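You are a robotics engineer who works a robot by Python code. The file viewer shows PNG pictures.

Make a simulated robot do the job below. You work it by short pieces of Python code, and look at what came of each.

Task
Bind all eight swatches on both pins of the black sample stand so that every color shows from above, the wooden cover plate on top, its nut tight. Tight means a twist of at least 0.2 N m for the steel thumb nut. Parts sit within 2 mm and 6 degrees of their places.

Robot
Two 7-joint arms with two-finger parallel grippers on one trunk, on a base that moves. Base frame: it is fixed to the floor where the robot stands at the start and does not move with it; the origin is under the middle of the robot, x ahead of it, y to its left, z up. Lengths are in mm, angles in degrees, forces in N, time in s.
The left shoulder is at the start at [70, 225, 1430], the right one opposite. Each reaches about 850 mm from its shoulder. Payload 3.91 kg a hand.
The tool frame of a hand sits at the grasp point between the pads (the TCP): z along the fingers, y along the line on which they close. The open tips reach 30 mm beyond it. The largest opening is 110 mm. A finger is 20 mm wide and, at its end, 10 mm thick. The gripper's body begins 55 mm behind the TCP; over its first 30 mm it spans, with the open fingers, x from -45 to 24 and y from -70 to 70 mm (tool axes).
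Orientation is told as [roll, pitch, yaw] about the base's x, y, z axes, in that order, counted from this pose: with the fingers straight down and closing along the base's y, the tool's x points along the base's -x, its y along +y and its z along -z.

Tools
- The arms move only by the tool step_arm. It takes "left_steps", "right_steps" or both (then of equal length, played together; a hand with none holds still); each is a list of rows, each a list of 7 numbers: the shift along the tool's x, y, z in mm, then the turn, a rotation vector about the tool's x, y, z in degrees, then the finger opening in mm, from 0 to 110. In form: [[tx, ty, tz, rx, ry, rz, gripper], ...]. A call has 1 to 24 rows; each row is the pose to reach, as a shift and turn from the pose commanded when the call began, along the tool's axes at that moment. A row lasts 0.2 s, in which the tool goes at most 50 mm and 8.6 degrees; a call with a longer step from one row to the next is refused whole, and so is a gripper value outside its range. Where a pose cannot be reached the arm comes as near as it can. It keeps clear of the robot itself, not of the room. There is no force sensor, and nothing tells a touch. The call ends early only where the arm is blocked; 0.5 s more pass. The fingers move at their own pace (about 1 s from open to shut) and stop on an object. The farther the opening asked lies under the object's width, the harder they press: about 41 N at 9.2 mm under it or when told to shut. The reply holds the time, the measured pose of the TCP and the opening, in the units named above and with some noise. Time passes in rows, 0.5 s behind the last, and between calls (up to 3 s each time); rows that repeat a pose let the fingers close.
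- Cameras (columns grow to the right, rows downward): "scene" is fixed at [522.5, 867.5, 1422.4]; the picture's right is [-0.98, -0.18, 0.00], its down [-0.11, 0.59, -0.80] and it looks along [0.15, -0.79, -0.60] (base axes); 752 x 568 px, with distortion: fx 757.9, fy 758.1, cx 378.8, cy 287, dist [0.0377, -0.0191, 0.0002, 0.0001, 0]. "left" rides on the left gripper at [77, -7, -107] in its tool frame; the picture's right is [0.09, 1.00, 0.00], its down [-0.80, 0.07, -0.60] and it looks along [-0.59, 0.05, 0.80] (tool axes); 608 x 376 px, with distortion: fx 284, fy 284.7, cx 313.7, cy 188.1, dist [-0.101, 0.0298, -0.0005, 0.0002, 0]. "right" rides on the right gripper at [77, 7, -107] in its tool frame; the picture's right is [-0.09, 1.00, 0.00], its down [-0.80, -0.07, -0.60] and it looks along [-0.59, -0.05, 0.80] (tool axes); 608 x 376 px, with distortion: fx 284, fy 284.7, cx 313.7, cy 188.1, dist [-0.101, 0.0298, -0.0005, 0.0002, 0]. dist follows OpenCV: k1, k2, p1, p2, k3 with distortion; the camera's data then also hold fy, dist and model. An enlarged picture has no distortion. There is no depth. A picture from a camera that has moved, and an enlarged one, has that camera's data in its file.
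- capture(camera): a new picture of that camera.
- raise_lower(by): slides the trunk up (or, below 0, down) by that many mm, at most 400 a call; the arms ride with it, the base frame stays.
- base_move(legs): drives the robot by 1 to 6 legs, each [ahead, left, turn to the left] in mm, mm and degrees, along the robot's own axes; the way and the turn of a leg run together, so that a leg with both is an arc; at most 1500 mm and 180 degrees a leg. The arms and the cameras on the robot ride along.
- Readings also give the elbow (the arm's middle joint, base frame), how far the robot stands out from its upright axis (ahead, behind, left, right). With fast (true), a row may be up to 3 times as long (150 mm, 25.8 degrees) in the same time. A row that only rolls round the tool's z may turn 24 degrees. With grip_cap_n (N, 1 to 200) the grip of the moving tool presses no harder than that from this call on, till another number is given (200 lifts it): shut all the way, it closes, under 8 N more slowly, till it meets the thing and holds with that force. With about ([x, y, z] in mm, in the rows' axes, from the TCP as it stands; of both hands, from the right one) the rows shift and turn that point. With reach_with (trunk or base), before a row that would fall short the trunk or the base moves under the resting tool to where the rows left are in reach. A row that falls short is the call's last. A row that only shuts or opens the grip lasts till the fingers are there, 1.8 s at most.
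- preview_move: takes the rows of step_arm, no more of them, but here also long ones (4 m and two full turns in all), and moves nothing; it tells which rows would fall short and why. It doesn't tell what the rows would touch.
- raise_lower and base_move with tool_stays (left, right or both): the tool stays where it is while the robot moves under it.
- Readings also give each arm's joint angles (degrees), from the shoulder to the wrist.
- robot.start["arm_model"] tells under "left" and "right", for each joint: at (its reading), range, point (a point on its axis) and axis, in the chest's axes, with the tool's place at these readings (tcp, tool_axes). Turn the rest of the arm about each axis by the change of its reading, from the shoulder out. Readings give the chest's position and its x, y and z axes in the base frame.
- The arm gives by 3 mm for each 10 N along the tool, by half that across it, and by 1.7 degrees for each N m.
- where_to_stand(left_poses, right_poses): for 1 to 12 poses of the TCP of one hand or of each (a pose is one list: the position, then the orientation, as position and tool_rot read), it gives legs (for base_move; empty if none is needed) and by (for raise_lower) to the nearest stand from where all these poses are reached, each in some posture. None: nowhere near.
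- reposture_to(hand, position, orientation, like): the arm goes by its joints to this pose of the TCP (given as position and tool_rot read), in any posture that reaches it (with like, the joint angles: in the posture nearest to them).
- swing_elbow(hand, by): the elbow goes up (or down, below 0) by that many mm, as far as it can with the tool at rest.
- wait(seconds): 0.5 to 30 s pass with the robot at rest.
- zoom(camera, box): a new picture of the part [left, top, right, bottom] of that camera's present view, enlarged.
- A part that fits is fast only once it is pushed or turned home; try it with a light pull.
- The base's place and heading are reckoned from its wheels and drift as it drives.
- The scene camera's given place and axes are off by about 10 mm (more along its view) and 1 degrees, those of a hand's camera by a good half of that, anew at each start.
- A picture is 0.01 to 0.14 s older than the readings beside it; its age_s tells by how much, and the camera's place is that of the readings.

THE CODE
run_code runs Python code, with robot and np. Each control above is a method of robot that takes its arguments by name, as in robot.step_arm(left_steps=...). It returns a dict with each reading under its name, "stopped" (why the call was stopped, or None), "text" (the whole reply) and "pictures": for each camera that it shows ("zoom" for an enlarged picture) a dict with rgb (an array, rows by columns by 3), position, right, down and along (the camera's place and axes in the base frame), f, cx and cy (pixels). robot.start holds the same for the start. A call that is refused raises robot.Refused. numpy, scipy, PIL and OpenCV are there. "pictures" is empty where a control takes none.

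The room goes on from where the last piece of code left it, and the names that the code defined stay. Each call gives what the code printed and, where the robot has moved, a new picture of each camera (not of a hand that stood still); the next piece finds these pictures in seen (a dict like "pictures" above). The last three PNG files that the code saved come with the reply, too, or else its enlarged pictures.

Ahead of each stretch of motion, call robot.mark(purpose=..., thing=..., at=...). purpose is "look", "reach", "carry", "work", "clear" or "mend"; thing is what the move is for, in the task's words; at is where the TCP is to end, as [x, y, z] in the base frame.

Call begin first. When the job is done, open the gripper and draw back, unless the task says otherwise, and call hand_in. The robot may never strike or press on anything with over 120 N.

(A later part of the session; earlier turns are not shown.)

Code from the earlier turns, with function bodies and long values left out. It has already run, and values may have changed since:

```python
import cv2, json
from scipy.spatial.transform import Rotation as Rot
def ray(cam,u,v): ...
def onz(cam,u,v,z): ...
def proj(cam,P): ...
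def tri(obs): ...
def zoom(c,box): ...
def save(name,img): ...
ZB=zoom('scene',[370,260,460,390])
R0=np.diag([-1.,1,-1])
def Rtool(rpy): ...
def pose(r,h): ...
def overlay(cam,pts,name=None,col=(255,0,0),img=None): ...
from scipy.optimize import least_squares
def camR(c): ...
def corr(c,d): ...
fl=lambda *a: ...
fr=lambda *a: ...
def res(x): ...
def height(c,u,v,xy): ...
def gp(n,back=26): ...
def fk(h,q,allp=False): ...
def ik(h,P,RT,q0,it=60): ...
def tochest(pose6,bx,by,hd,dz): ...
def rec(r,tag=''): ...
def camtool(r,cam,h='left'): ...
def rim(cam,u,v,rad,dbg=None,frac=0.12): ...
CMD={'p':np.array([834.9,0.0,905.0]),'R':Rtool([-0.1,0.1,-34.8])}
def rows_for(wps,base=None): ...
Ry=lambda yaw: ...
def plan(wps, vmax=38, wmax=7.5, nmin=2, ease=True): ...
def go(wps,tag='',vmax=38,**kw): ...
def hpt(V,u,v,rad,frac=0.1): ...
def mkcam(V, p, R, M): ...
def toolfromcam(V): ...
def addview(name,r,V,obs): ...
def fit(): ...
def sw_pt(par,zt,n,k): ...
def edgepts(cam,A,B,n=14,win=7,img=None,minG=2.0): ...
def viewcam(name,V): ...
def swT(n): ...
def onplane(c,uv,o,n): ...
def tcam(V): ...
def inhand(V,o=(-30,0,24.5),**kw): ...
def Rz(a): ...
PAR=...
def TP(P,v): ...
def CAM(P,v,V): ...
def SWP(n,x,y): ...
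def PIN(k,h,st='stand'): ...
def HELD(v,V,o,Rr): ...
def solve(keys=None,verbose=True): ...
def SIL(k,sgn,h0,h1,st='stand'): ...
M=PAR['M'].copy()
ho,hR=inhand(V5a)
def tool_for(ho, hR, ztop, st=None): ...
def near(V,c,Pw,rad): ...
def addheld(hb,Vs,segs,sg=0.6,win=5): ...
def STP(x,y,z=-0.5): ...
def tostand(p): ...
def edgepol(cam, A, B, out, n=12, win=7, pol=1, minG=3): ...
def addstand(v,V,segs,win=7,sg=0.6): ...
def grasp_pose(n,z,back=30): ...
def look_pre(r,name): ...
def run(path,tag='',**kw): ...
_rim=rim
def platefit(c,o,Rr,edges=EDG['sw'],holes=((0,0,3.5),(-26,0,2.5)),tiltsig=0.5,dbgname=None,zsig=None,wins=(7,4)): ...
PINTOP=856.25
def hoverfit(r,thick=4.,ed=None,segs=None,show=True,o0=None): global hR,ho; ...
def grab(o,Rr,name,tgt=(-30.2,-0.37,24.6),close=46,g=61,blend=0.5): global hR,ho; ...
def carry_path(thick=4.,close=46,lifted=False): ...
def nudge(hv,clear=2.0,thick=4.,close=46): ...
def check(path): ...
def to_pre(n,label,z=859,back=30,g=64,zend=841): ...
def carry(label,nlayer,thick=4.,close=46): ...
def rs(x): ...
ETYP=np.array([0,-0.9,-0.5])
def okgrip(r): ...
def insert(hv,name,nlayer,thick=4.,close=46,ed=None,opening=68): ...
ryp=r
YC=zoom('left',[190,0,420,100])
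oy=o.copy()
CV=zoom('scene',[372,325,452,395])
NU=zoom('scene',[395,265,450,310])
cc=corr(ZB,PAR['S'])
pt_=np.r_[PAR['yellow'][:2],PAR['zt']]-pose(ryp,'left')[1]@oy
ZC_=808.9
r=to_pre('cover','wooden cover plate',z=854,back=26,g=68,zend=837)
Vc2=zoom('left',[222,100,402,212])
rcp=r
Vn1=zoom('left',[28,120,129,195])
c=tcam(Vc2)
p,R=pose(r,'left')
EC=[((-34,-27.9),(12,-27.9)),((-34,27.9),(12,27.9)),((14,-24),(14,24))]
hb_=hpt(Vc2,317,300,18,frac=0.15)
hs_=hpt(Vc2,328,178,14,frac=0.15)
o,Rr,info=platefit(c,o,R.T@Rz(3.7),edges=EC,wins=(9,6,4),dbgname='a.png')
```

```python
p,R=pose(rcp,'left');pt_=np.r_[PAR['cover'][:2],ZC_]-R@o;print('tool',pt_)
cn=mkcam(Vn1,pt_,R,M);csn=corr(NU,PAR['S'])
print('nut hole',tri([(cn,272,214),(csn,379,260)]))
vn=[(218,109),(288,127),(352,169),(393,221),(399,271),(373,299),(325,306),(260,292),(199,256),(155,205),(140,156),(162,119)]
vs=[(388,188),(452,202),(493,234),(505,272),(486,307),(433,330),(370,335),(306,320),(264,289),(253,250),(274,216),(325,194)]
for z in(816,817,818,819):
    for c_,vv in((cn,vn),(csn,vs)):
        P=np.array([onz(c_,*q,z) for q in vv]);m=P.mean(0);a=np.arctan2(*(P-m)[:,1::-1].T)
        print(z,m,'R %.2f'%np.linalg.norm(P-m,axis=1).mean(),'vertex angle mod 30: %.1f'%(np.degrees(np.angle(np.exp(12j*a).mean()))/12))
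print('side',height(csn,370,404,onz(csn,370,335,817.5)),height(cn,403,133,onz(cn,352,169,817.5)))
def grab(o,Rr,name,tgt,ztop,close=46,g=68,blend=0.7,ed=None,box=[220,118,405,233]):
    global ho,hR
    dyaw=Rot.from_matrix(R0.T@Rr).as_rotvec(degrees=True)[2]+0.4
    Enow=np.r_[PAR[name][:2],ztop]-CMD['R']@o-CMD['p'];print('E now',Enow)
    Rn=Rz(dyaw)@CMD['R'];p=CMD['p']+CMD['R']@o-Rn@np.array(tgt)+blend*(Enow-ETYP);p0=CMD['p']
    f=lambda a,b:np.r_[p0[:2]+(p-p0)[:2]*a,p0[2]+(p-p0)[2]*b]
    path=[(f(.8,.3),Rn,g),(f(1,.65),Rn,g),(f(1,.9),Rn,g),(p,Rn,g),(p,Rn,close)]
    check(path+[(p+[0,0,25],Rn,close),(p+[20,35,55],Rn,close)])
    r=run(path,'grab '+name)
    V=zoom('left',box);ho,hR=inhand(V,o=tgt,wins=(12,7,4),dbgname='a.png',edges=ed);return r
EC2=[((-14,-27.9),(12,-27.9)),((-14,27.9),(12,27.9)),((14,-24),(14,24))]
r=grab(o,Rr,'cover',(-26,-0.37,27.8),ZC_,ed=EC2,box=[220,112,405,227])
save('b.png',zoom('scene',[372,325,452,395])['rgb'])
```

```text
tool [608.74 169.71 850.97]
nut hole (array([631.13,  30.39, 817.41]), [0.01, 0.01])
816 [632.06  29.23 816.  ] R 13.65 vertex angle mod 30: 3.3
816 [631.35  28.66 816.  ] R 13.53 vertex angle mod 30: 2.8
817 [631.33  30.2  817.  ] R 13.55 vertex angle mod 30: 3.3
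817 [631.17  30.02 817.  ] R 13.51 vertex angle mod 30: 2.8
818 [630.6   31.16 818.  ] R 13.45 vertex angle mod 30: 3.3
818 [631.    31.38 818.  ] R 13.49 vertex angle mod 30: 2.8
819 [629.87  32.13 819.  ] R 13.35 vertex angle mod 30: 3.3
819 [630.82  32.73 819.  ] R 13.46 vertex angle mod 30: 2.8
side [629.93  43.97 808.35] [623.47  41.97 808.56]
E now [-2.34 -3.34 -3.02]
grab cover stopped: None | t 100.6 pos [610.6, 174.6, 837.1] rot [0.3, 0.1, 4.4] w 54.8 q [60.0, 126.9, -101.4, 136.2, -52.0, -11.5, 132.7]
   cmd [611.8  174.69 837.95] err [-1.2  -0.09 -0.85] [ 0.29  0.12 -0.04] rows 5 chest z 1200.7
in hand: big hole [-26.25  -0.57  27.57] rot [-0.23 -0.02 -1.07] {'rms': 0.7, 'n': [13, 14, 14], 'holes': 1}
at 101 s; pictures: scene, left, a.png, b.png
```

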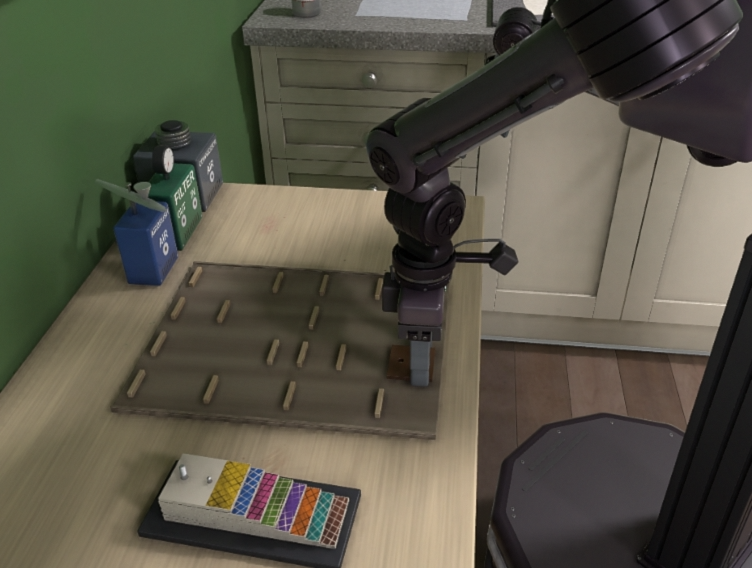

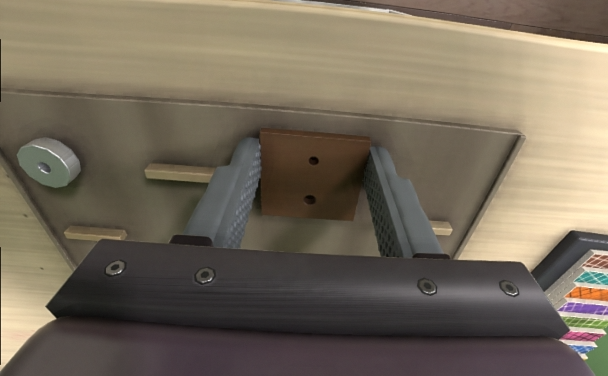

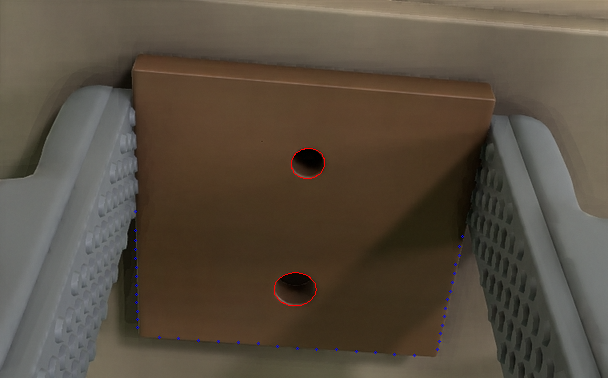

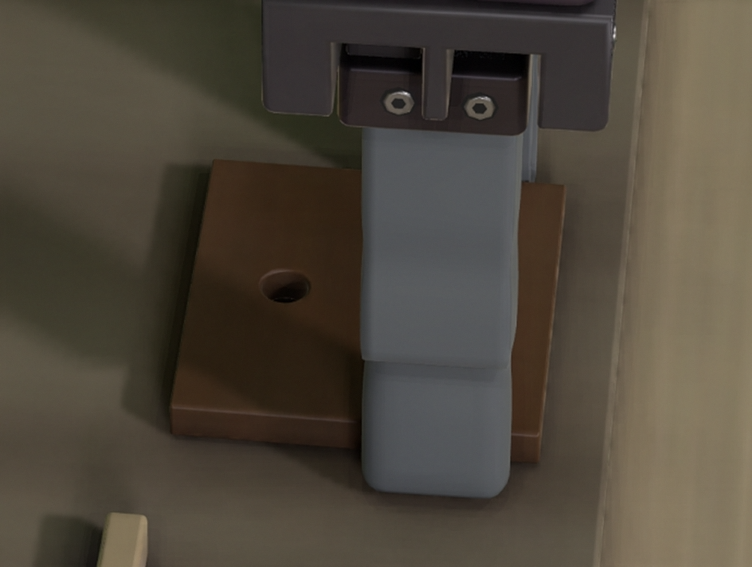

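```python
c=corr(CV,PAR['S']);a=onz(c,539,434,ZC_);print('thickness',ZC_-height(c,538,463,a)[2])
EH=np.array([0.3,-0.5,-1.2])
r=carry('wooden cover plate',8,thick=6.)
hv=hoverfit(r,thick=6.,ed=EC2,segs=[((13.9,2),(13.9,26)),((-39,-27.9),(-37,-27.9))])
```

```text
thickness 5.732025943948997
hover wooden cover plate stopped: None | t 103.5 pos [783.7, 410.7, 892.6] rot [0.0, 0.0, 0.0] w 54.8 q [48.8, 114.2, -83.9, 75.2, -61.8, 23.1, 92.7]
   cmd [783.18 412.51 894.52] err [ 0.52 -1.81 -1.92] [ 0.    0.   -0.04] rows 13 chest z 1199.4
in hand: big hole [-26.05  -0.46  27.48] rot [-0.09 -0.19 -0.76] {'rms': 0.15, 'n': [13, 13, 14], 'holes': 0}
tool [783.93 411.6  893.39] E [ 0.74 -0.91 -1.13] | big off [ 0.27 -0.3   9.71] small off [ 0.27 -0.44 20.27] dyaw -0.31 rms 0.74 [10, 8, 2, 10, 10] True
at 104 s; pictures: scene, left, b.png, a.png
```

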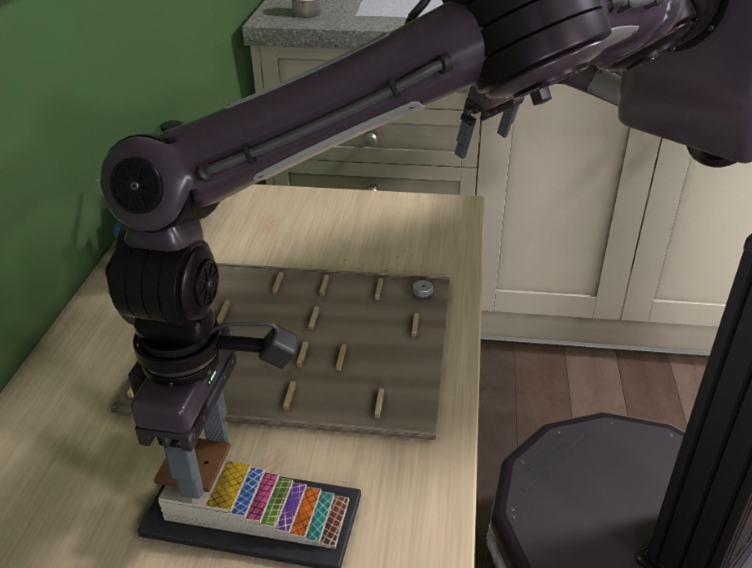

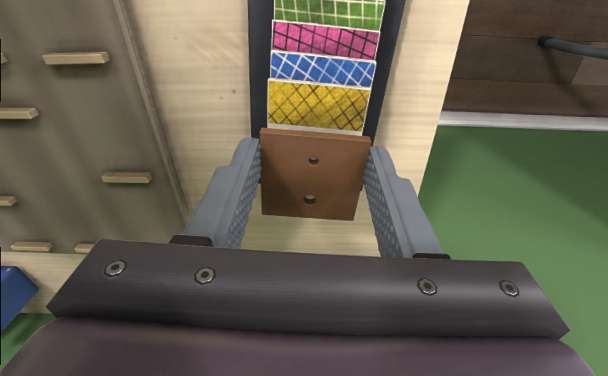

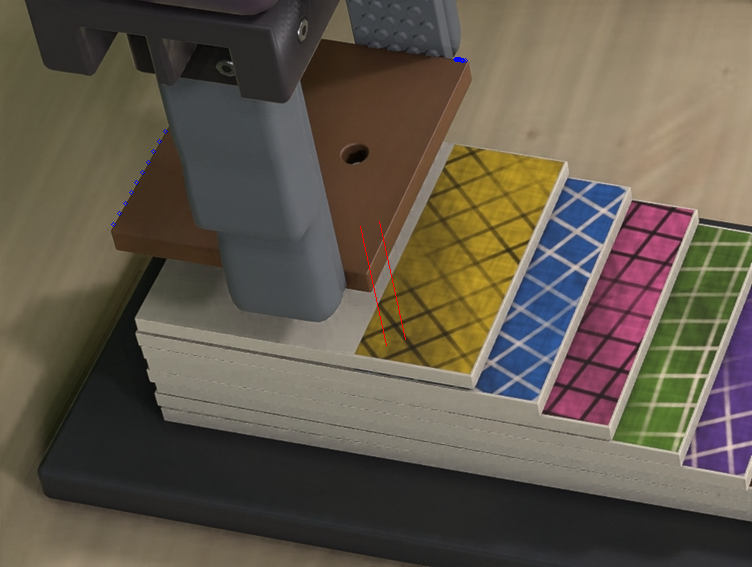

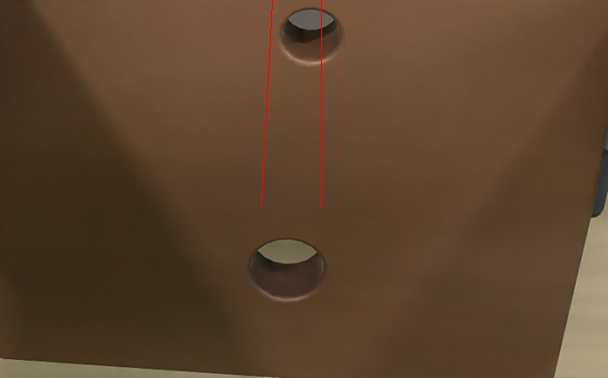

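```python
r=insert(hv,'wooden cover plate',8,thick=6.,ed=EC2,opening=66)
```

```text
insert wooden cover plate stopped: None | t 105.2 pos [783.9, 412.7, 873.6] rot [0.0, 0.1, -0.5] w 54.8 q [49.2, 112.3, -87.2, 74.1, -58.6, 23.2, 93.1]
   cmd [782.91 412.88 873.68] err [ 0.99 -0.18 -0.08] [ 0.    0.1  -0.23] rows 7 chest z 1199.4
in hand: big hole [-26.    -0.45  27.4 ] rot [-0.12 -0.18 -0.81] {'rms': 0.34, 'n': [14, 14, 14], 'holes': 0}
descent 20.8, short by 1.1
release stopped: None | t 106.0 pos [783.5, 413.1, 873.4] rot [0.0, 0.1, -0.4] w 65.8 q [49.1, 112.3, -87.2, 74.0, -58.6, 23.2, 93.1]
   cmd [782.91 412.88 873.68] err [ 0.59  0.22 -0.28] [ 0.    0.1  -0.13] rows 1 chest z 1199.4
at 106 s; pictures: scene, left, a.png, b.png
```

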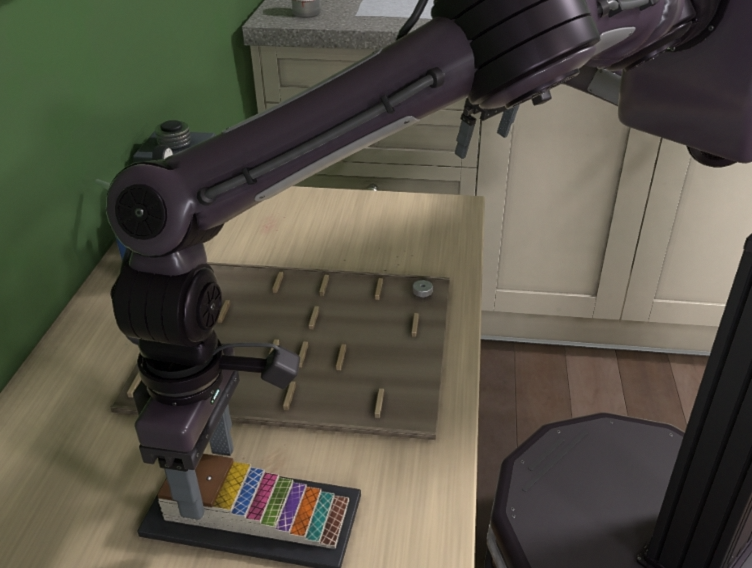

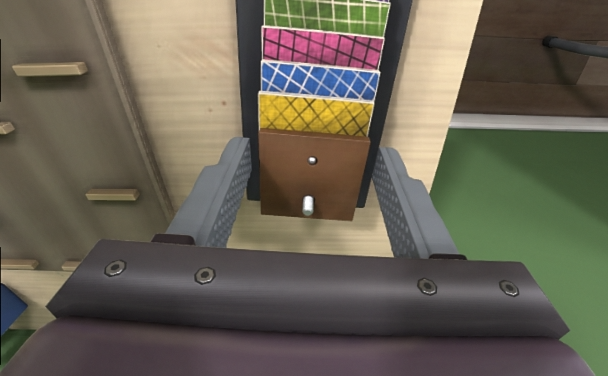

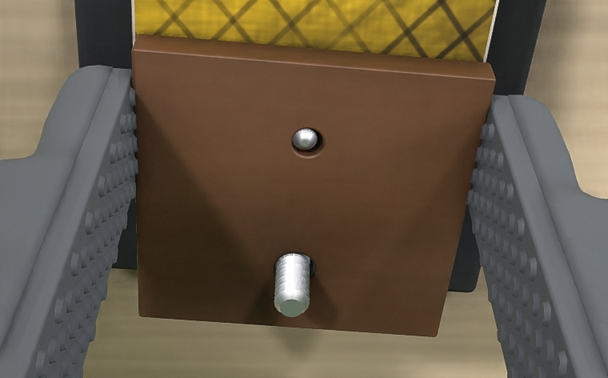

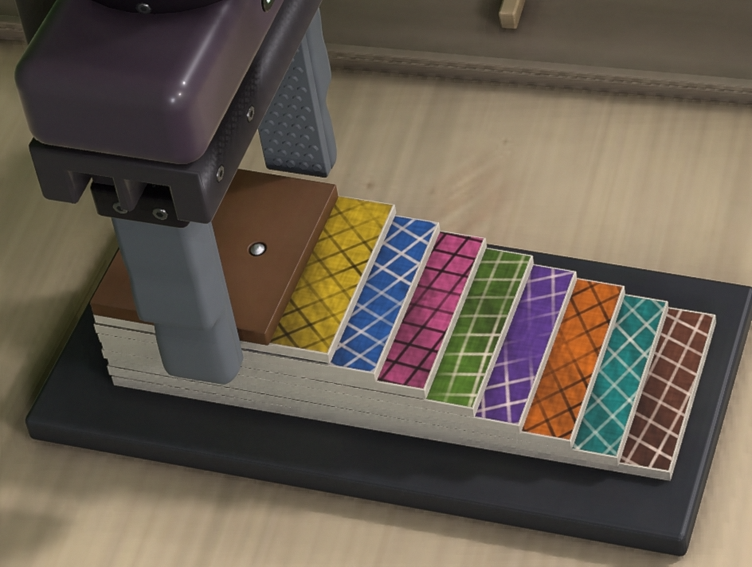

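```python
rcs=r;Vcs=zoom('left',[220,112,405,227]);Vcz=zoom('left',[262,150,363,225])
oc,Rc_=inhand(Vcs,o=ho+[0,0,0.5],holes=(),edges=[((-36,-27.9),(12,-27.9)),((-36,27.9),(12,27.9)),((14,-24),(14,24))],wins=(9,6,4),dbgname='a.png');save('b.png',Vcz['rgb'])
NUT=np.array([631.13,30.39,817.4])
def nutpath(yaw):
    p0=CMD['p'].copy();pg=NUT+[0,0,44.5];d=pg-p0;d[2]=0;u=d/np.linalg.norm(d)
    return plan([(np.r_[p0[:2]+u[:2]*3,893],CMD['R'],66),(np.r_[p0[:2]+u[:2]*35,903],CMD['R'],60),(np.r_[pg[:2]-u[:2]*30,882],Ry(yaw),42),(pg,Ry(yaw),42)])
for yaw in(-11.95,-41.95):
    path=nutpath(yaw);print(yaw,len(path),robot.preview_move(left_steps=rows_for(path+[(NUT+[0,0,23],Ry(yaw),42),(NUT+[0,0,50],Ry(yaw),42),(NUT+[20,45,70],Ry(yaw),42)]))['text'])
```

```text
in hand: big hole [-26.03  -0.97  27.37] rot [ 0.03 -0.15 -0.78] {'rms': 0.86, 'n': [14, 14, 14], 'holes': 0}
-11.95 13 every row is in reach
-41.95 13 every row is in reach
at 106 s; pictures: scene, a.png, b.png
```

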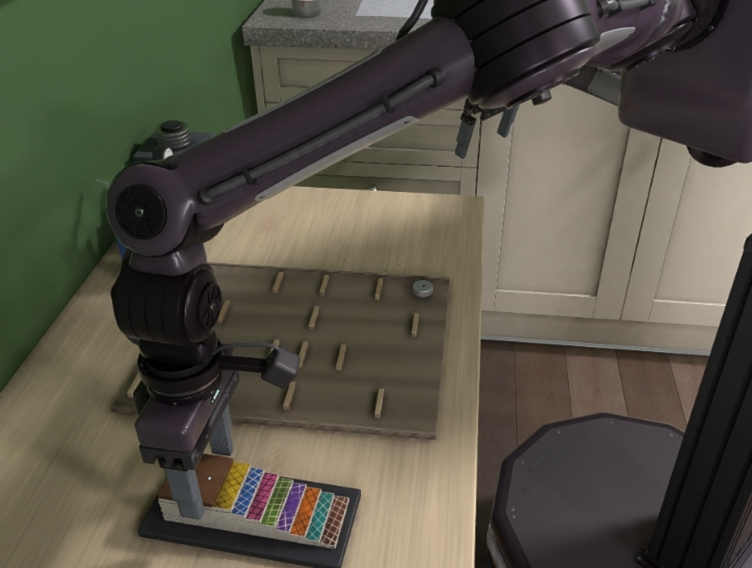

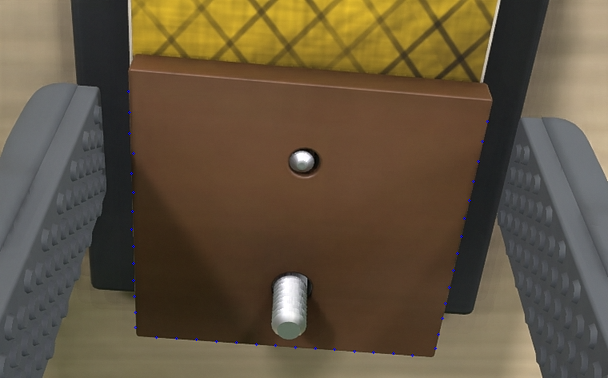

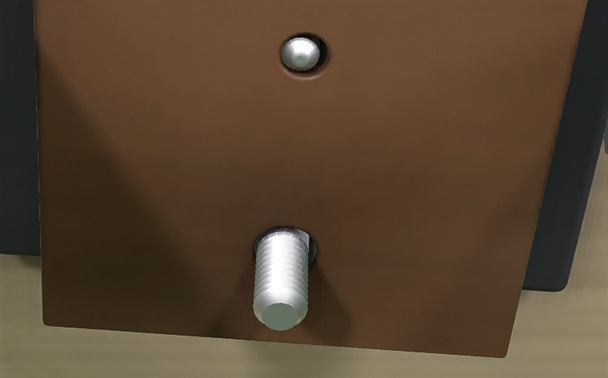

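```python
c=tcam(Vcz)
for h in(10.2,10.65,11.1):print(h,Rc_.T@(onplane(c,(279.5,316.5),oc+Rc_[:,2]*h,Rc_[:,2])-oc))
print('small pin',Rc_.T@(onplane(c,(299.5,53),oc-Rc_[:,2]*0.5,Rc_[:,2])-oc))
robot.mark(purpose='reach',thing='steel thumb nut',at=[631,30,841])
r=run(nutpath(-11.95),'pre nut');rnp=r
Vn=zoom('left',[262,105,363,180]);Vns=zoom('scene',[380,240,470,310])
```

```text
10.2 [ 1.1  -0.23 10.2 ]
10.65 [ 0.7  -0.25 10.65]
11.1 [ 0.31 -0.27 11.1 ]
small pin [-25.9   -0.46  -0.5 ]
pre nut stopped: None | t 109.1 pos [631.5, 30.7, 861.8] rot [-0.1, 0.0, -12.0] w 43.0 q [53.0, 97.6, -75.4, 141.5, -72.2, -14.3, 155.1]
   cmd [631.13  30.39 861.9 ] err [ 0.37  0.31 -0.1 ] [-0.1   0.02 -0.05] rows 13 chest z 1198.5
at 109 s; pictures: scene, left, 287_zoom.png, 288_zoom.png
```

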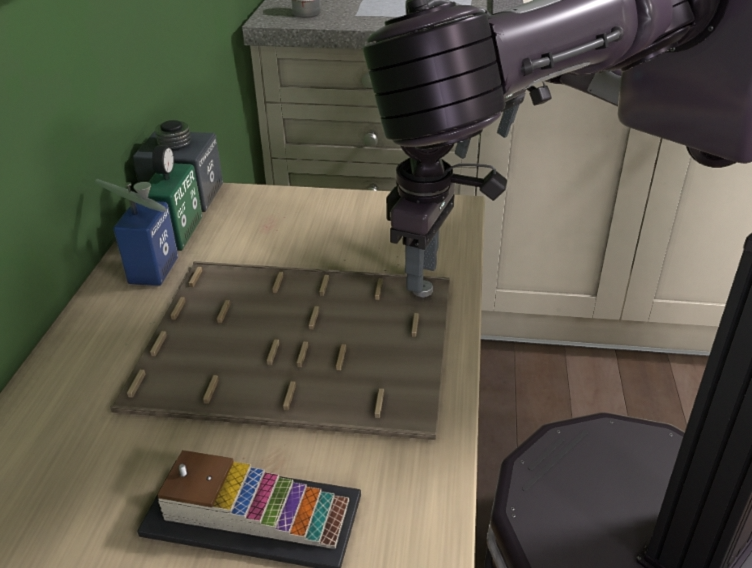

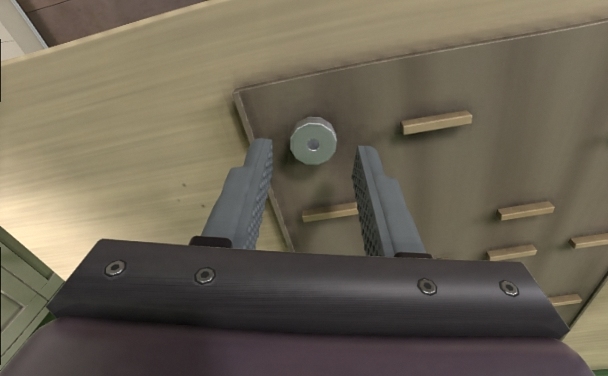

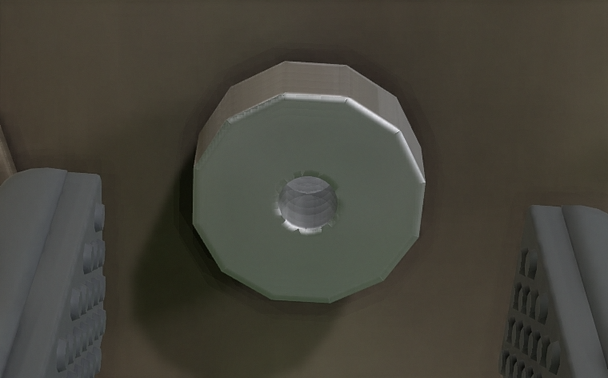

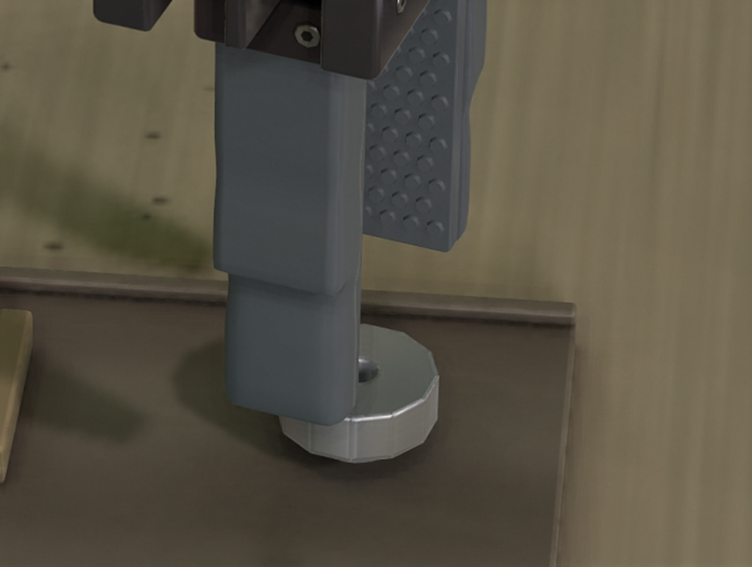

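```python
def gon(Rv=13.5):
    V=[np.array([np.cos(a),np.sin(a)])*Rv for a in np.radians(15+30*np.arange(13))]
    return [(tuple(V[i]*.8+V[i+1]*.2),tuple(V[i]*.2+V[i+1]*.8)) for i in range(12)]
EN=gon()
def nutfit(V,o,yaw=0,edges=None,wins=(8,5,3),dbg='a.png',zsig=None):
    o,Rr,info=platefit(tcam(V),np.array(o,float),R0@Rz(yaw),edges=edges or EN,holes=(),wins=wins,dbgname=dbg,tiltsig=0.15,zsig=zsig)
    print('nut in tool',o,Rot.from_matrix(R0.T@Rr).as_rotvec(degrees=True),info);return o,Rr
o0=onz(tcam(Vn),308,201,44.5);print(o0)
o,Rr=nutfit(Vn,o0)
ENf=[EN[i] for i in(0,1,2,8,9,10,11)]
o2,_=nutfit(Vn,o,edges=ENf,dbg=None)
```

```text
[ 0.59 -0.37 44.5 ]
nut in tool [ 0.9  -0.46 43.59] [-0.01 -0.48  0.88] {'rms': 0.42, 'n': [14, 14, 14, 14, 14, 14, 14, 14, 14, 14, 14, 14], 'holes': 0}
nut in tool [ 0.75 -0.46 43.73] [-0.04  0.01  0.7 ] {'rms': 0.11, 'n': [14, 14, 14, 14, 14, 14, 14], 'holes': 0}
at 109 s; pictures: a.png
```

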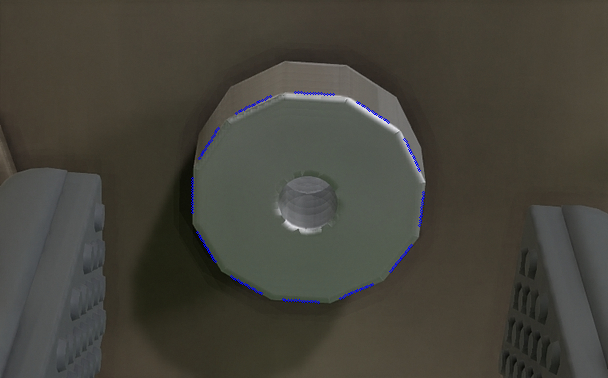

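```python
o=(o+o2)/2;tgt=np.array([-0.7,-0.37,23.0]);Enow=NUT-CMD['R']@o-CMD['p'];print(Enow)
Rn=Rz(0.9)@CMD['R'];p=CMD['p']+CMD['R']@o-Rn@tgt+0.5*(Enow-[0,-0.3,-0.5]);p0=CMD['p']
f=lambda a,b:np.r_[p0[:2]+(p-p0)[:2]*a,p0[2]+(p-p0)[2]*b]
path=[(f(.8,.3),Rn,38),(f(1,.65),Rn,36),(f(1,.9),Rn,36),(p,Rn,36),(p,Rn,0)];check(path)
r=run(path,'grab nut',grip_cap_n=20)
Vn=zoom('left',[262,120,363,195]);no,nR=nutfit(Vn,tgt,edges=[EN[i] for i in(0,1,4,5,6,9,10,11)],wins=(12,7,4))
save('b.png',zoom('scene',[380,240,470,310])['rgb'])
```

```text
[ 0.91  0.28 -0.84]
grab nut stopped: None | t 112.0 pos [631.6, 31.4, 842.3] rot [0.0, 0.1, -11.5] w 25.4 q [50.5, 96.1, -77.7, 139.4, -68.7, -17.7, 153.8]
   cmd [630.06  30.9  841.07] err [1.54 0.5  1.23] [ 0.02  0.1  -0.45] rows 5 chest z 1198.5
nut in tool [ 0.1  -0.14 23.21] [ 0.07 -0.17  0.09] {'rms': 0.37, 'n': [14, 14, 14, 14, 14, 13, 14, 14], 'holes': 0}
at 112 s; pictures: scene, left, a.png, b.png
```

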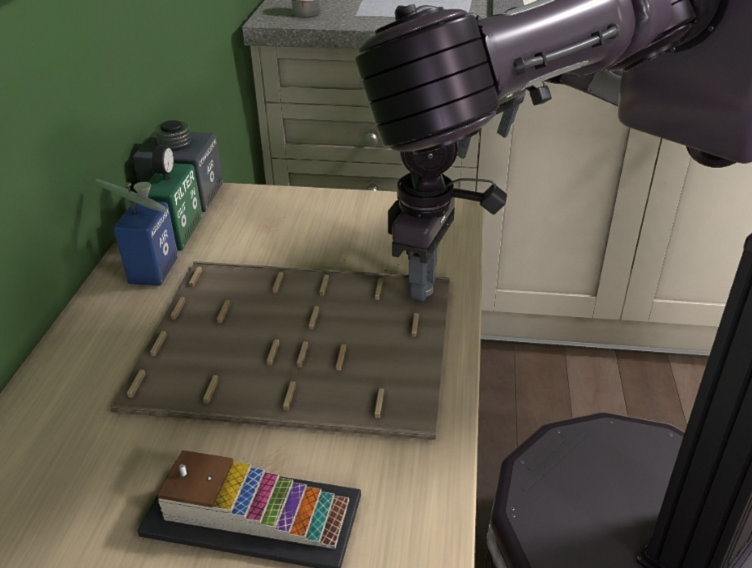

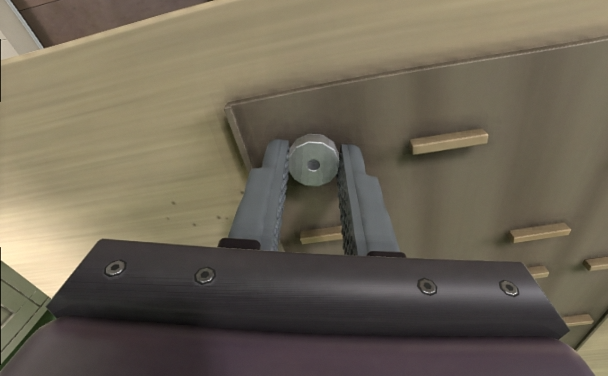

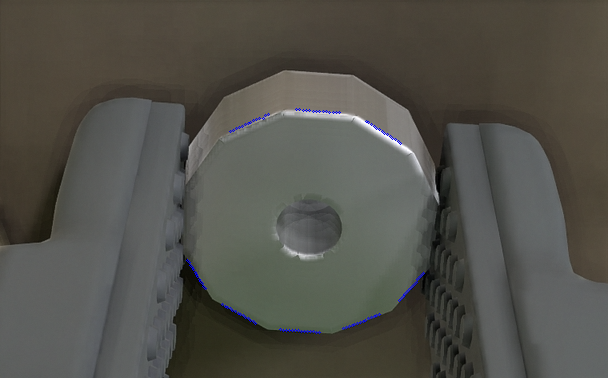

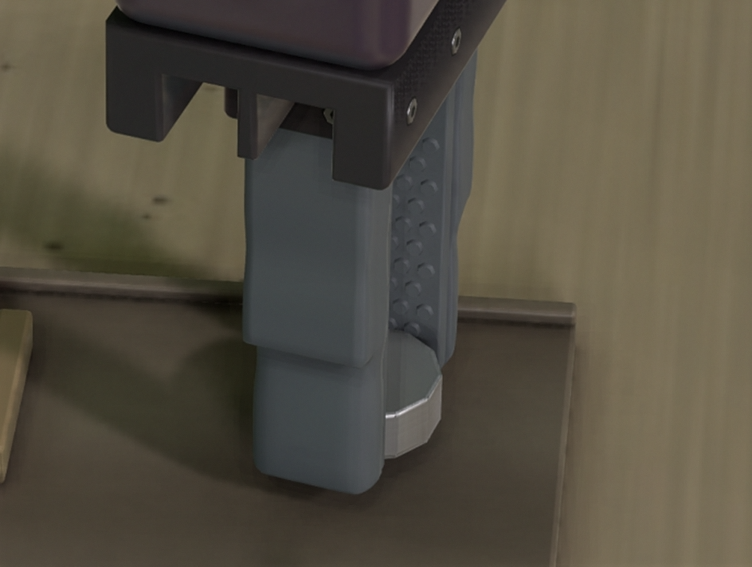

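```python
SREF2=zoom('scene',[130,440,370,568]);SREF3=zoom('scene',[145,435,245,510])
PINXY=PAR['stand'][:2].copy();YAW0=62.
def nutpose(ztop,yaw,xy=None):
    R=Ry(yaw);return np.r_[PINXY if xy is None else xy,ztop]-R@no,R
pc,Rt=nutpose(PINTOP+4+14.2,YAW0);EH=np.array([0.4,-0.5,-1.0]);pc=pc-EH
p0=CMD['p'].copy();d=pc-p0;d[2]=0;u=d/np.linalg.norm(d)
path=plan([(np.r_[p0[:2]+u[:2]*2,p0[2]+22],CMD['R'],0),(np.r_[p0[:2]+u[:2]*45,pc[2]-12],Ry(-8),0),(np.r_[pc[:2]-u[:2]*35,pc[2]+15],Ry(YAW0-4),0),(pc+[0,0,12],Rt,0)],vmax=36)+[(pc+[0,0,h],Rt,0) for h in(6,2,0)]
print(len(path));check(path)
turn=[(pc-[0,0,12],Ry(YAW0-a),0) for a in(0,80,160,240,280,300,320)]
print(robot.preview_move(left_steps=rows_for(path[-1:]+turn[:2]))['text'])
robot.mark(purpose='carry',thing='steel thumb nut',at=[810,411,886])
r=run(path,'hover nut');rnh=r
Vh=zoom('left',[215,60,425,210]);Vs=zoom('scene',[130,410,270,516])
```

```text
20
every row is in reach
hover nut stopped: None | t 116.5 pos [810.6, 411.9, 898.7] rot [0.1, 0.1, 61.7] w 25.4 q [54.0, 108.5, -81.9, 66.5, -69.5, 20.1, 148.9]
   cmd [809.26 412.12 898.66] err [ 1.34 -0.22  0.04] [-0.04  0.14 -0.3 ] rows 20 chest z 1201.5
at 116 s; pictures: scene, left, 296_zoom.png, 300_zoom.png, 301_zoom.png
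```

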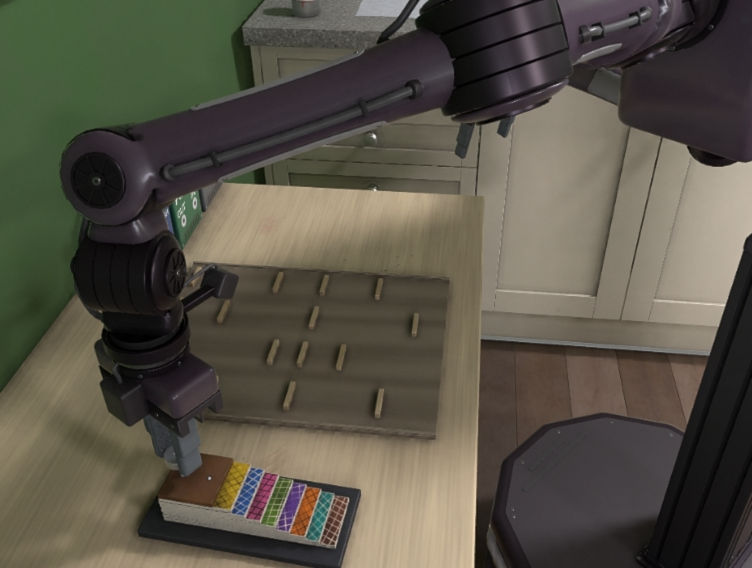

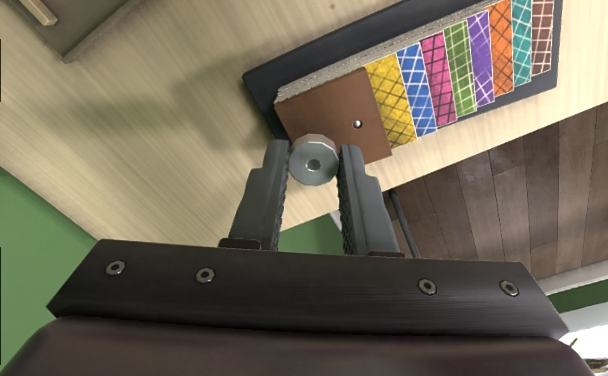

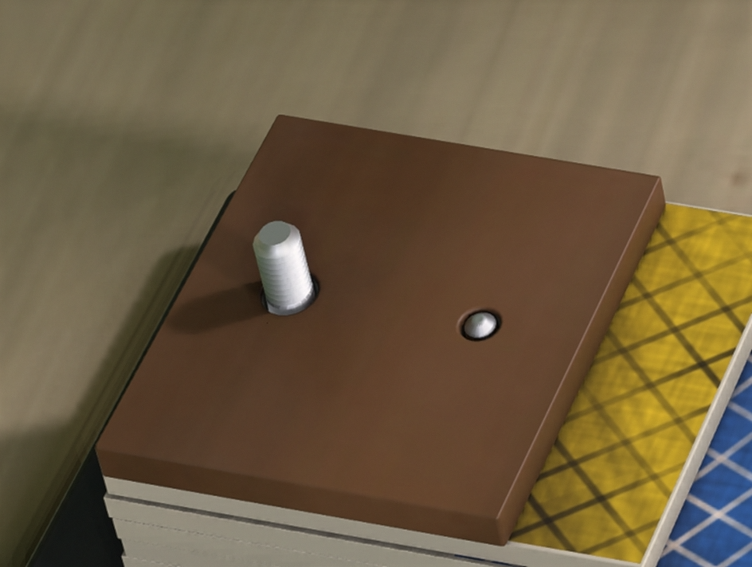

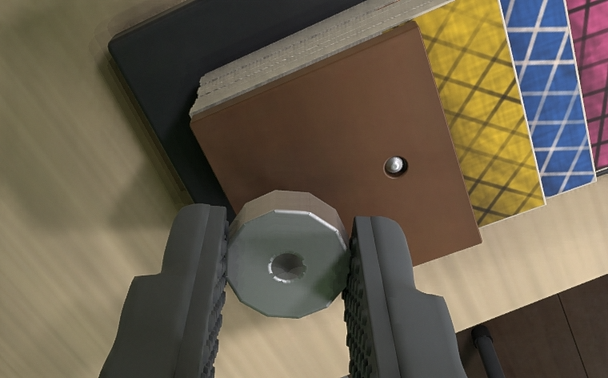

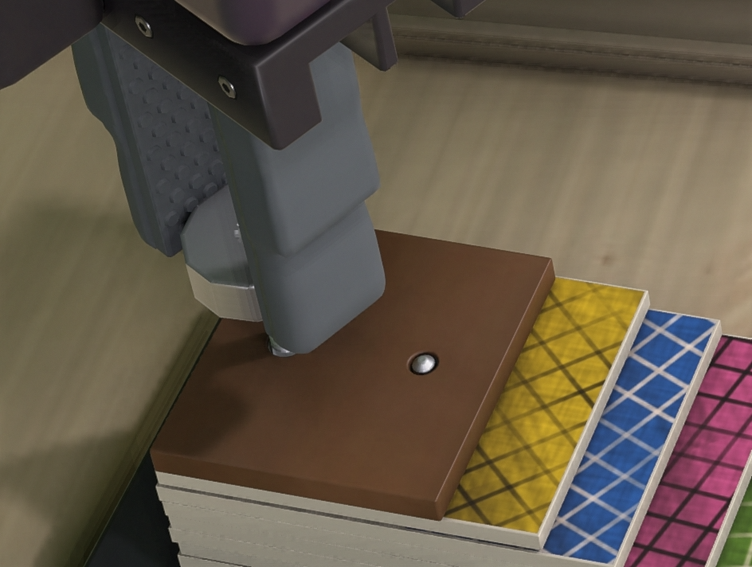

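```python
cs3=corr(SREF3,PAR['S']);print('pin top px',proj(cs3,PIN(0,'top')(PAR)),'small',proj(cs3,PIN(1,'top')(PAR)))
ZCOV=845.6
co,cR,info=platefit(cs3,np.r_[PINXY+[-.3,.3],ZCOV],Rz(-1.03),edges=[((-36,-27.9),(12,-27.9)),((13.95,-24),(13.95,-12)),((13.95,12),(13.95,24))],holes=(),tiltsig=0.02,zsig=0.02,wins=(8,5,4),dbgname='b.png')
print('cover',co,Rot.from_matrix(cR).as_rotvec(degrees=True),info)
CW=lambda x,y,z=0:co+cR@[x,y,z]
def nuthover(r,Vs=None,dbg='a.png',box=[215,60,425,210],pinpx=None):
    global no,nR
    Vh=zoom('left',box);Vn=zoom('left',[262,120,363,195]);no,nR=nutfit(Vn,no,yaw=Rot.from_matrix(R0.T@nR).as_rotvec(degrees=True)[2],edges=[EN[i] for i in(0,1,4,5,6,9,10,11)],wins=(7,4),dbg=None)
    p0,R_0=pose(r,'left');pc,Rc=toolfromcam(Vh);d=np.zeros(6)
    TPd=lambda d:(p0+d[:3],Rot.from_rotvec(d[3:],degrees=True).as_matrix()@R_0)
    lines=[(STP(2,-44.68,-0.5)(PAR),STP(30,-44.68,-0.5)(PAR)),(STP(34.65,-40)(PAR),STP(34.65,-5)(PAR)),(CW(13.95,-25),CW(13.95,-10)),(CW(-39.9,-22),CW(-39.9,24)),(CW(-37,27.9),CW(-27,27.9))]
    for wn in(9,5,3):
        c=mkcam(Vh,*TPd(d),M);L=[(A,B,edgepts(c,A,B,n=10,win=wn)) for A,B in lines[1:]]
        def res(d):
            p,R=TPd(d);c=mkcam(Vh,p,R,M);rr=[d[:3]/1.2,d[3:5]/0.08,d[5:]/0.2,(p-pc)/1.5,Rot.from_matrix(R@Rc.T).as_rotvec(degrees=True)/0.15]
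            for A,B,e in L:
                a,b=proj(c,A),proj(c,B);t=(b-a)/np.linalg.norm(b-a);rr.append((e-a)@[-t[1],t[0]]/0.6)
            if pinpx is not None:rr.append((proj(c,PIN(1,'top')(PAR))-pinpx)/0.5)
            return np.concatenate(rr)
        s=least_squares(res,d,loss='soft_l1');d=s.x
    p,R=TPd(d);im=Vh['rgb'].copy()
    for A,B,e in L:
        for q in e:cv2.circle(im,(int(q[0]),int(q[1])),1,(0,0,255))
    overlay(mkcam(Vh,p,R,M),[PIN(1,'top')(PAR)],dbg,img=im)
    ntop=p+R@no;print('tool',p,'E',p-CMD['p'],'nut top',ntop,'off',ntop[:2]-PINXY,'rms',np.sqrt(np.mean(s.fun[12:]**2)).round(2),[len(l[2]) for l in L],s.fun[-2:])
    return p,R,ntop
p,R,ntop=nuthover(r,pinpx=np.array([396.5,167.]))
cs=corr(Vs,PAR['S']);V12=[ntop+R@nR@np.array([13.5*np.cos(a),13.5*np.sin(a),z]) for a in np.radians(15+30*np.arange(12)) for z in(0,-9)]
im=overlay(cs,V12);save('c.png',cv2.resize(im[170:370,150:420],None,fx=2.8,fy=2.8,interpolation=cv2.INTER_CUBIC))
```

```text
pin top px [274.08 232.85] small [478.44 320.08]
cover [809.23 412.24 845.6 ] [-0.   -0.   -1.12] {'rms': 0.79, 'n': [14, 12, 14], 'holes': 0}
nut in tool [-0.17 -0.05 23.64] [-0.51 -0.16 -0.28] {'rms': 0.66, 'n': [14, 14, 14, 14, 14, 14, 14, 14], 'holes': 0}
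tool [809.91 410.6  899.25] E [ 0.65 -1.52  0.59] nut top [810.01 410.72 875.61] off [ 0.27 -0.74] rms 1.67 [10, 10, 9, 10] [-9.13 -4.11]
at 116 s; pictures: b.png, a.png, c.png
```

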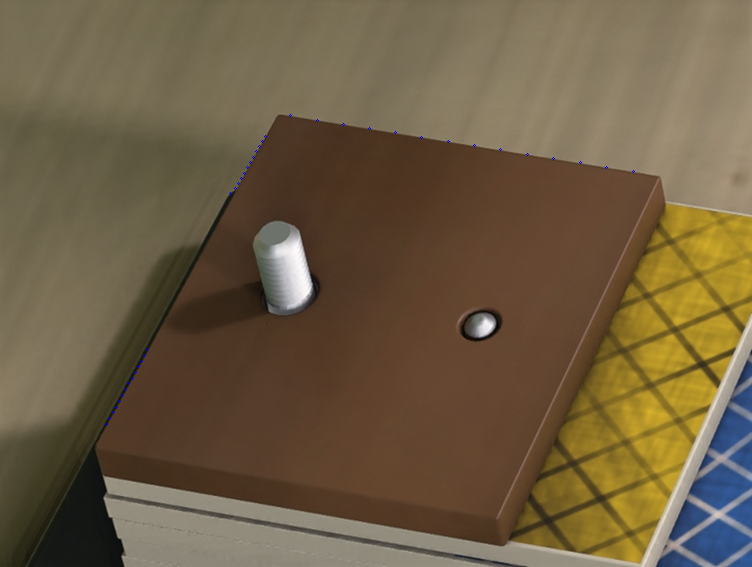

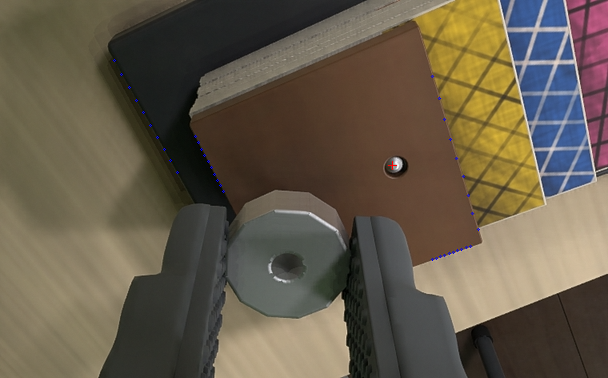

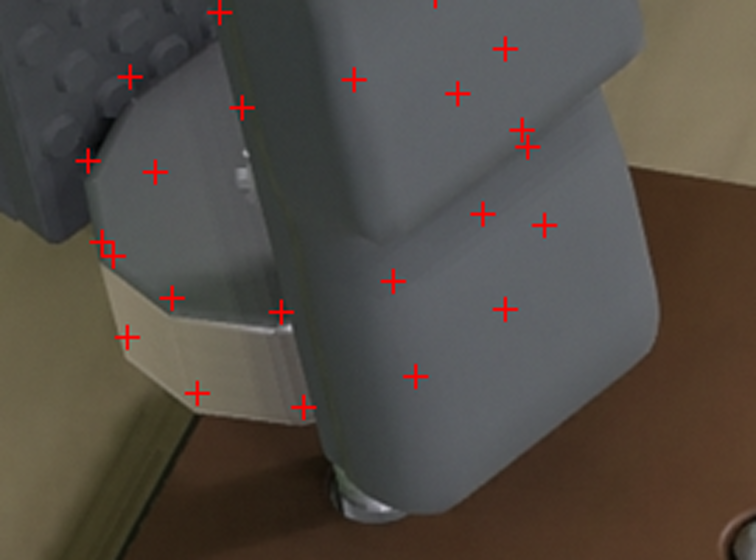

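```python
Vp=zoom('left',[310,90,411,153]);save('a.png',cv2.resize(Vp['rgb'][150:270,230:350],None,fx=5,fy=5,interpolation=cv2.INTER_CUBIC))
save('b.png',cv2.resize(SREF3['rgb'][280:370,435:525],None,fx=6,fy=6,interpolation=cv2.INTER_CUBIC))
print(proj(mkcam(Vp,p,R,M),PIN(1,'top')(PAR)))
print(_rim(Vp,287,207,17,frac=0.3),_rim(SREF3,480,325,20,frac=0.3))
```

```text
[273.31 205.38]
(array([288.37, 208.46]), (43.7, 47.7, 44, 0.39)) (array([480.56, 324.82]), (29.9, 43.3, 63, 0.21))
at 116 s; pictures: a.png, b.png
```

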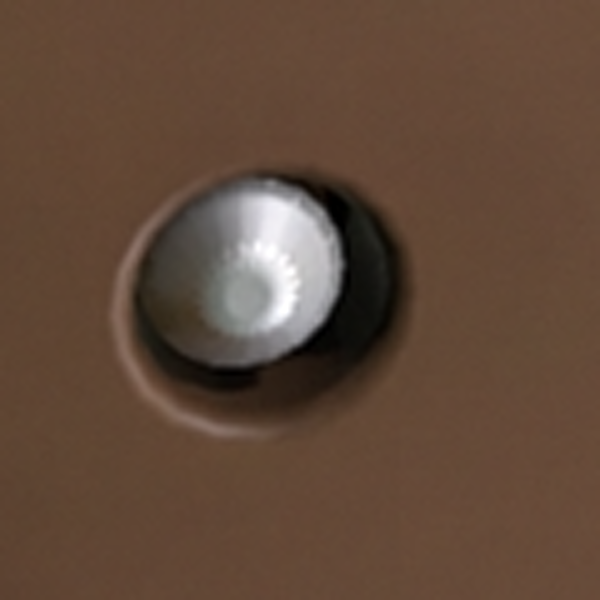

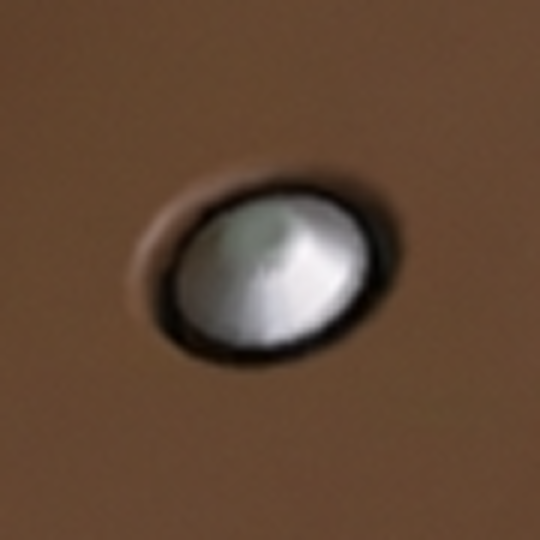

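```python
SPT=height(cs3,476.9,318.3,PIN(1,'top')(PAR));print('small tip',SPT)
pk=np.array([(87,181),(101,262),(172,315),(283,327),(125,358),(196,413),(306,423)]);pk=(pk+.5)/2.8-.5+[150,170]
loc=[np.array([13.5*np.cos(a),13.5*np.sin(a),z]) for a in np.radians(15+30*np.arange(12)) for z in(0,-9)]
pr=proj(cs,V12)+[0,6];ids=[int(np.argmin(np.linalg.norm(pr-q,axis=1)+np.array([0 if (l[2]==0)==(j<4) else 99 for l in loc]))) for j,q in enumerate(pk)];print(ids)
p0,R_0=pose(rnh,'left');pc_,Rc=toolfromcam(Vp)
TPd=lambda d:(p0+d[:3],Rot.from_rotvec(d[3:6],degrees=True).as_matrix()@R_0)
c=mkcam(Vh,p,R,M);LL=[(A,B,edgepts(c,A,B,n=10,win=6)) for A,B in[(STP(34.65,-40)(PAR),STP(34.65,-5)(PAR))]]
for nuse in (no,np.array([0.1,-0.14,23.21])):
    def res(d):
        p,R=TPd(d);rr=[d[:3]/1.2,d[3:5]/0.08,d[5:]/0.15,(p-pc_)/1.5,Rot.from_matrix(R@Rc.T).as_rotvec(degrees=True)/0.15]
        rr.append((proj(mkcam(Vp,p,R,M),SPT)-[279.4,208.4])/1.0)
        rr.append(((proj(cs,[p+R@(nuse+R0@loc[i]) for i in ids])-pk)/1.5).ravel())
        c=mkcam(Vh,p,R,M)
        for A,B,e in LL:
            a,b=proj(c,A),proj(c,B);t=(b-a)/np.linalg.norm(b-a);rr.append((e-a)@[-t[1],t[0]]/1.5)
        return np.concatenate(rr)
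    s=least_squares(res,np.zeros(6),loss='soft_l1');pp,RR_=TPd(s.x);nt=pp+RR_@nuse;print(s.x,'nut top',nt,'off',nt[:2]-PINXY,'\n',s.fun[12:])
```

```text
small tip [783.86 412.   845.96]
[20, 22, 0, 2, 23, 1, 3]
[-0.22 -0.98 -0.83  0.03 -0.04 -0.06] nut top [810.47 411.04 874.23] off [ 0.73 -0.43] 
 [-1.52  1.44 -1.04 -0.1  -0.65 -0.3  -0.71  0.01 -1.67  0.27 -0.19 -0.25 -0.35 -0.39 -1.25  0.35 -0.26 -0.27 -0.4  -0.33 -0.49]
[-0.15 -0.74 -1.29  0.02 -0.05 -0.05] nut top [810.49 411.   874.2 ] off [ 0.75 -0.47] 
 [-1.04  1.05 -1.03 -0.13 -0.64 -0.34 -0.69 -0.02 -1.65  0.23 -0.19 -0.28 -0.33 -0.42 -1.24  0.31 -0.43 -0.43 -0.57 -0.5  -0.65]
at 116 s; pictures: none, as the robot has not moved
```

```python
no=np.array([-0.05,-0.1,23.4]);Z0=874.25;C0=CMD['p'].copy()
p0=CMD['p']+[-0.65,0.55,0]
r=run([(p0+[0,0,-d],CMD['R'],0) for d in(0.5,2.5,5,7,8.5)],'set nut')
def nutstate(r,tag='',show=True):
    # nut pose in the hand, tool pose from the small pin and readings, and the scene view
    Vn=zoom('left',[262,120,363,195]);Vs=zoom('scene',[130,410,270,516]);Vh=zoom('left',[215,60,425,210])
    o,Rr=nutfit(Vn,no,yaw=Rot.from_matrix(R0.T@nR).as_rotvec(degrees=True)[2],edges=[EN[i] for i in(0,1,4,5,6,9,10,11)],wins=(7,4),dbg=None)
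    if show:save('a.png',Vh['rgb']);save('b.png',Vs['rgb'])
    return Vh,Vs,o,Rr
Vh1,Vs1,_,_=nutstate(r);r_set=r
```

```text
set nut stopped: None | t 117.7 pos [809.6, 413.0, 890.2] rot [0.1, 0.2, 61.7] w 25.4 q [54.2, 108.0, -83.6, 66.2, -67.9, 20.6, 149.3]
   cmd [808.61 412.67 890.16] err [0.99 0.33 0.04] [-0.13  0.18 -0.3 ] rows 5 chest z 1201.5
nut in tool [ 0.03 -0.12 23.35] [ 0.09 -0.16  0.35] {'rms': 0.78, 'n': [14, 13, 14, 14, 13, 11, 14, 14], 'holes': 0}
at 118 s; pictures: scene, left, a.png, b.png
```

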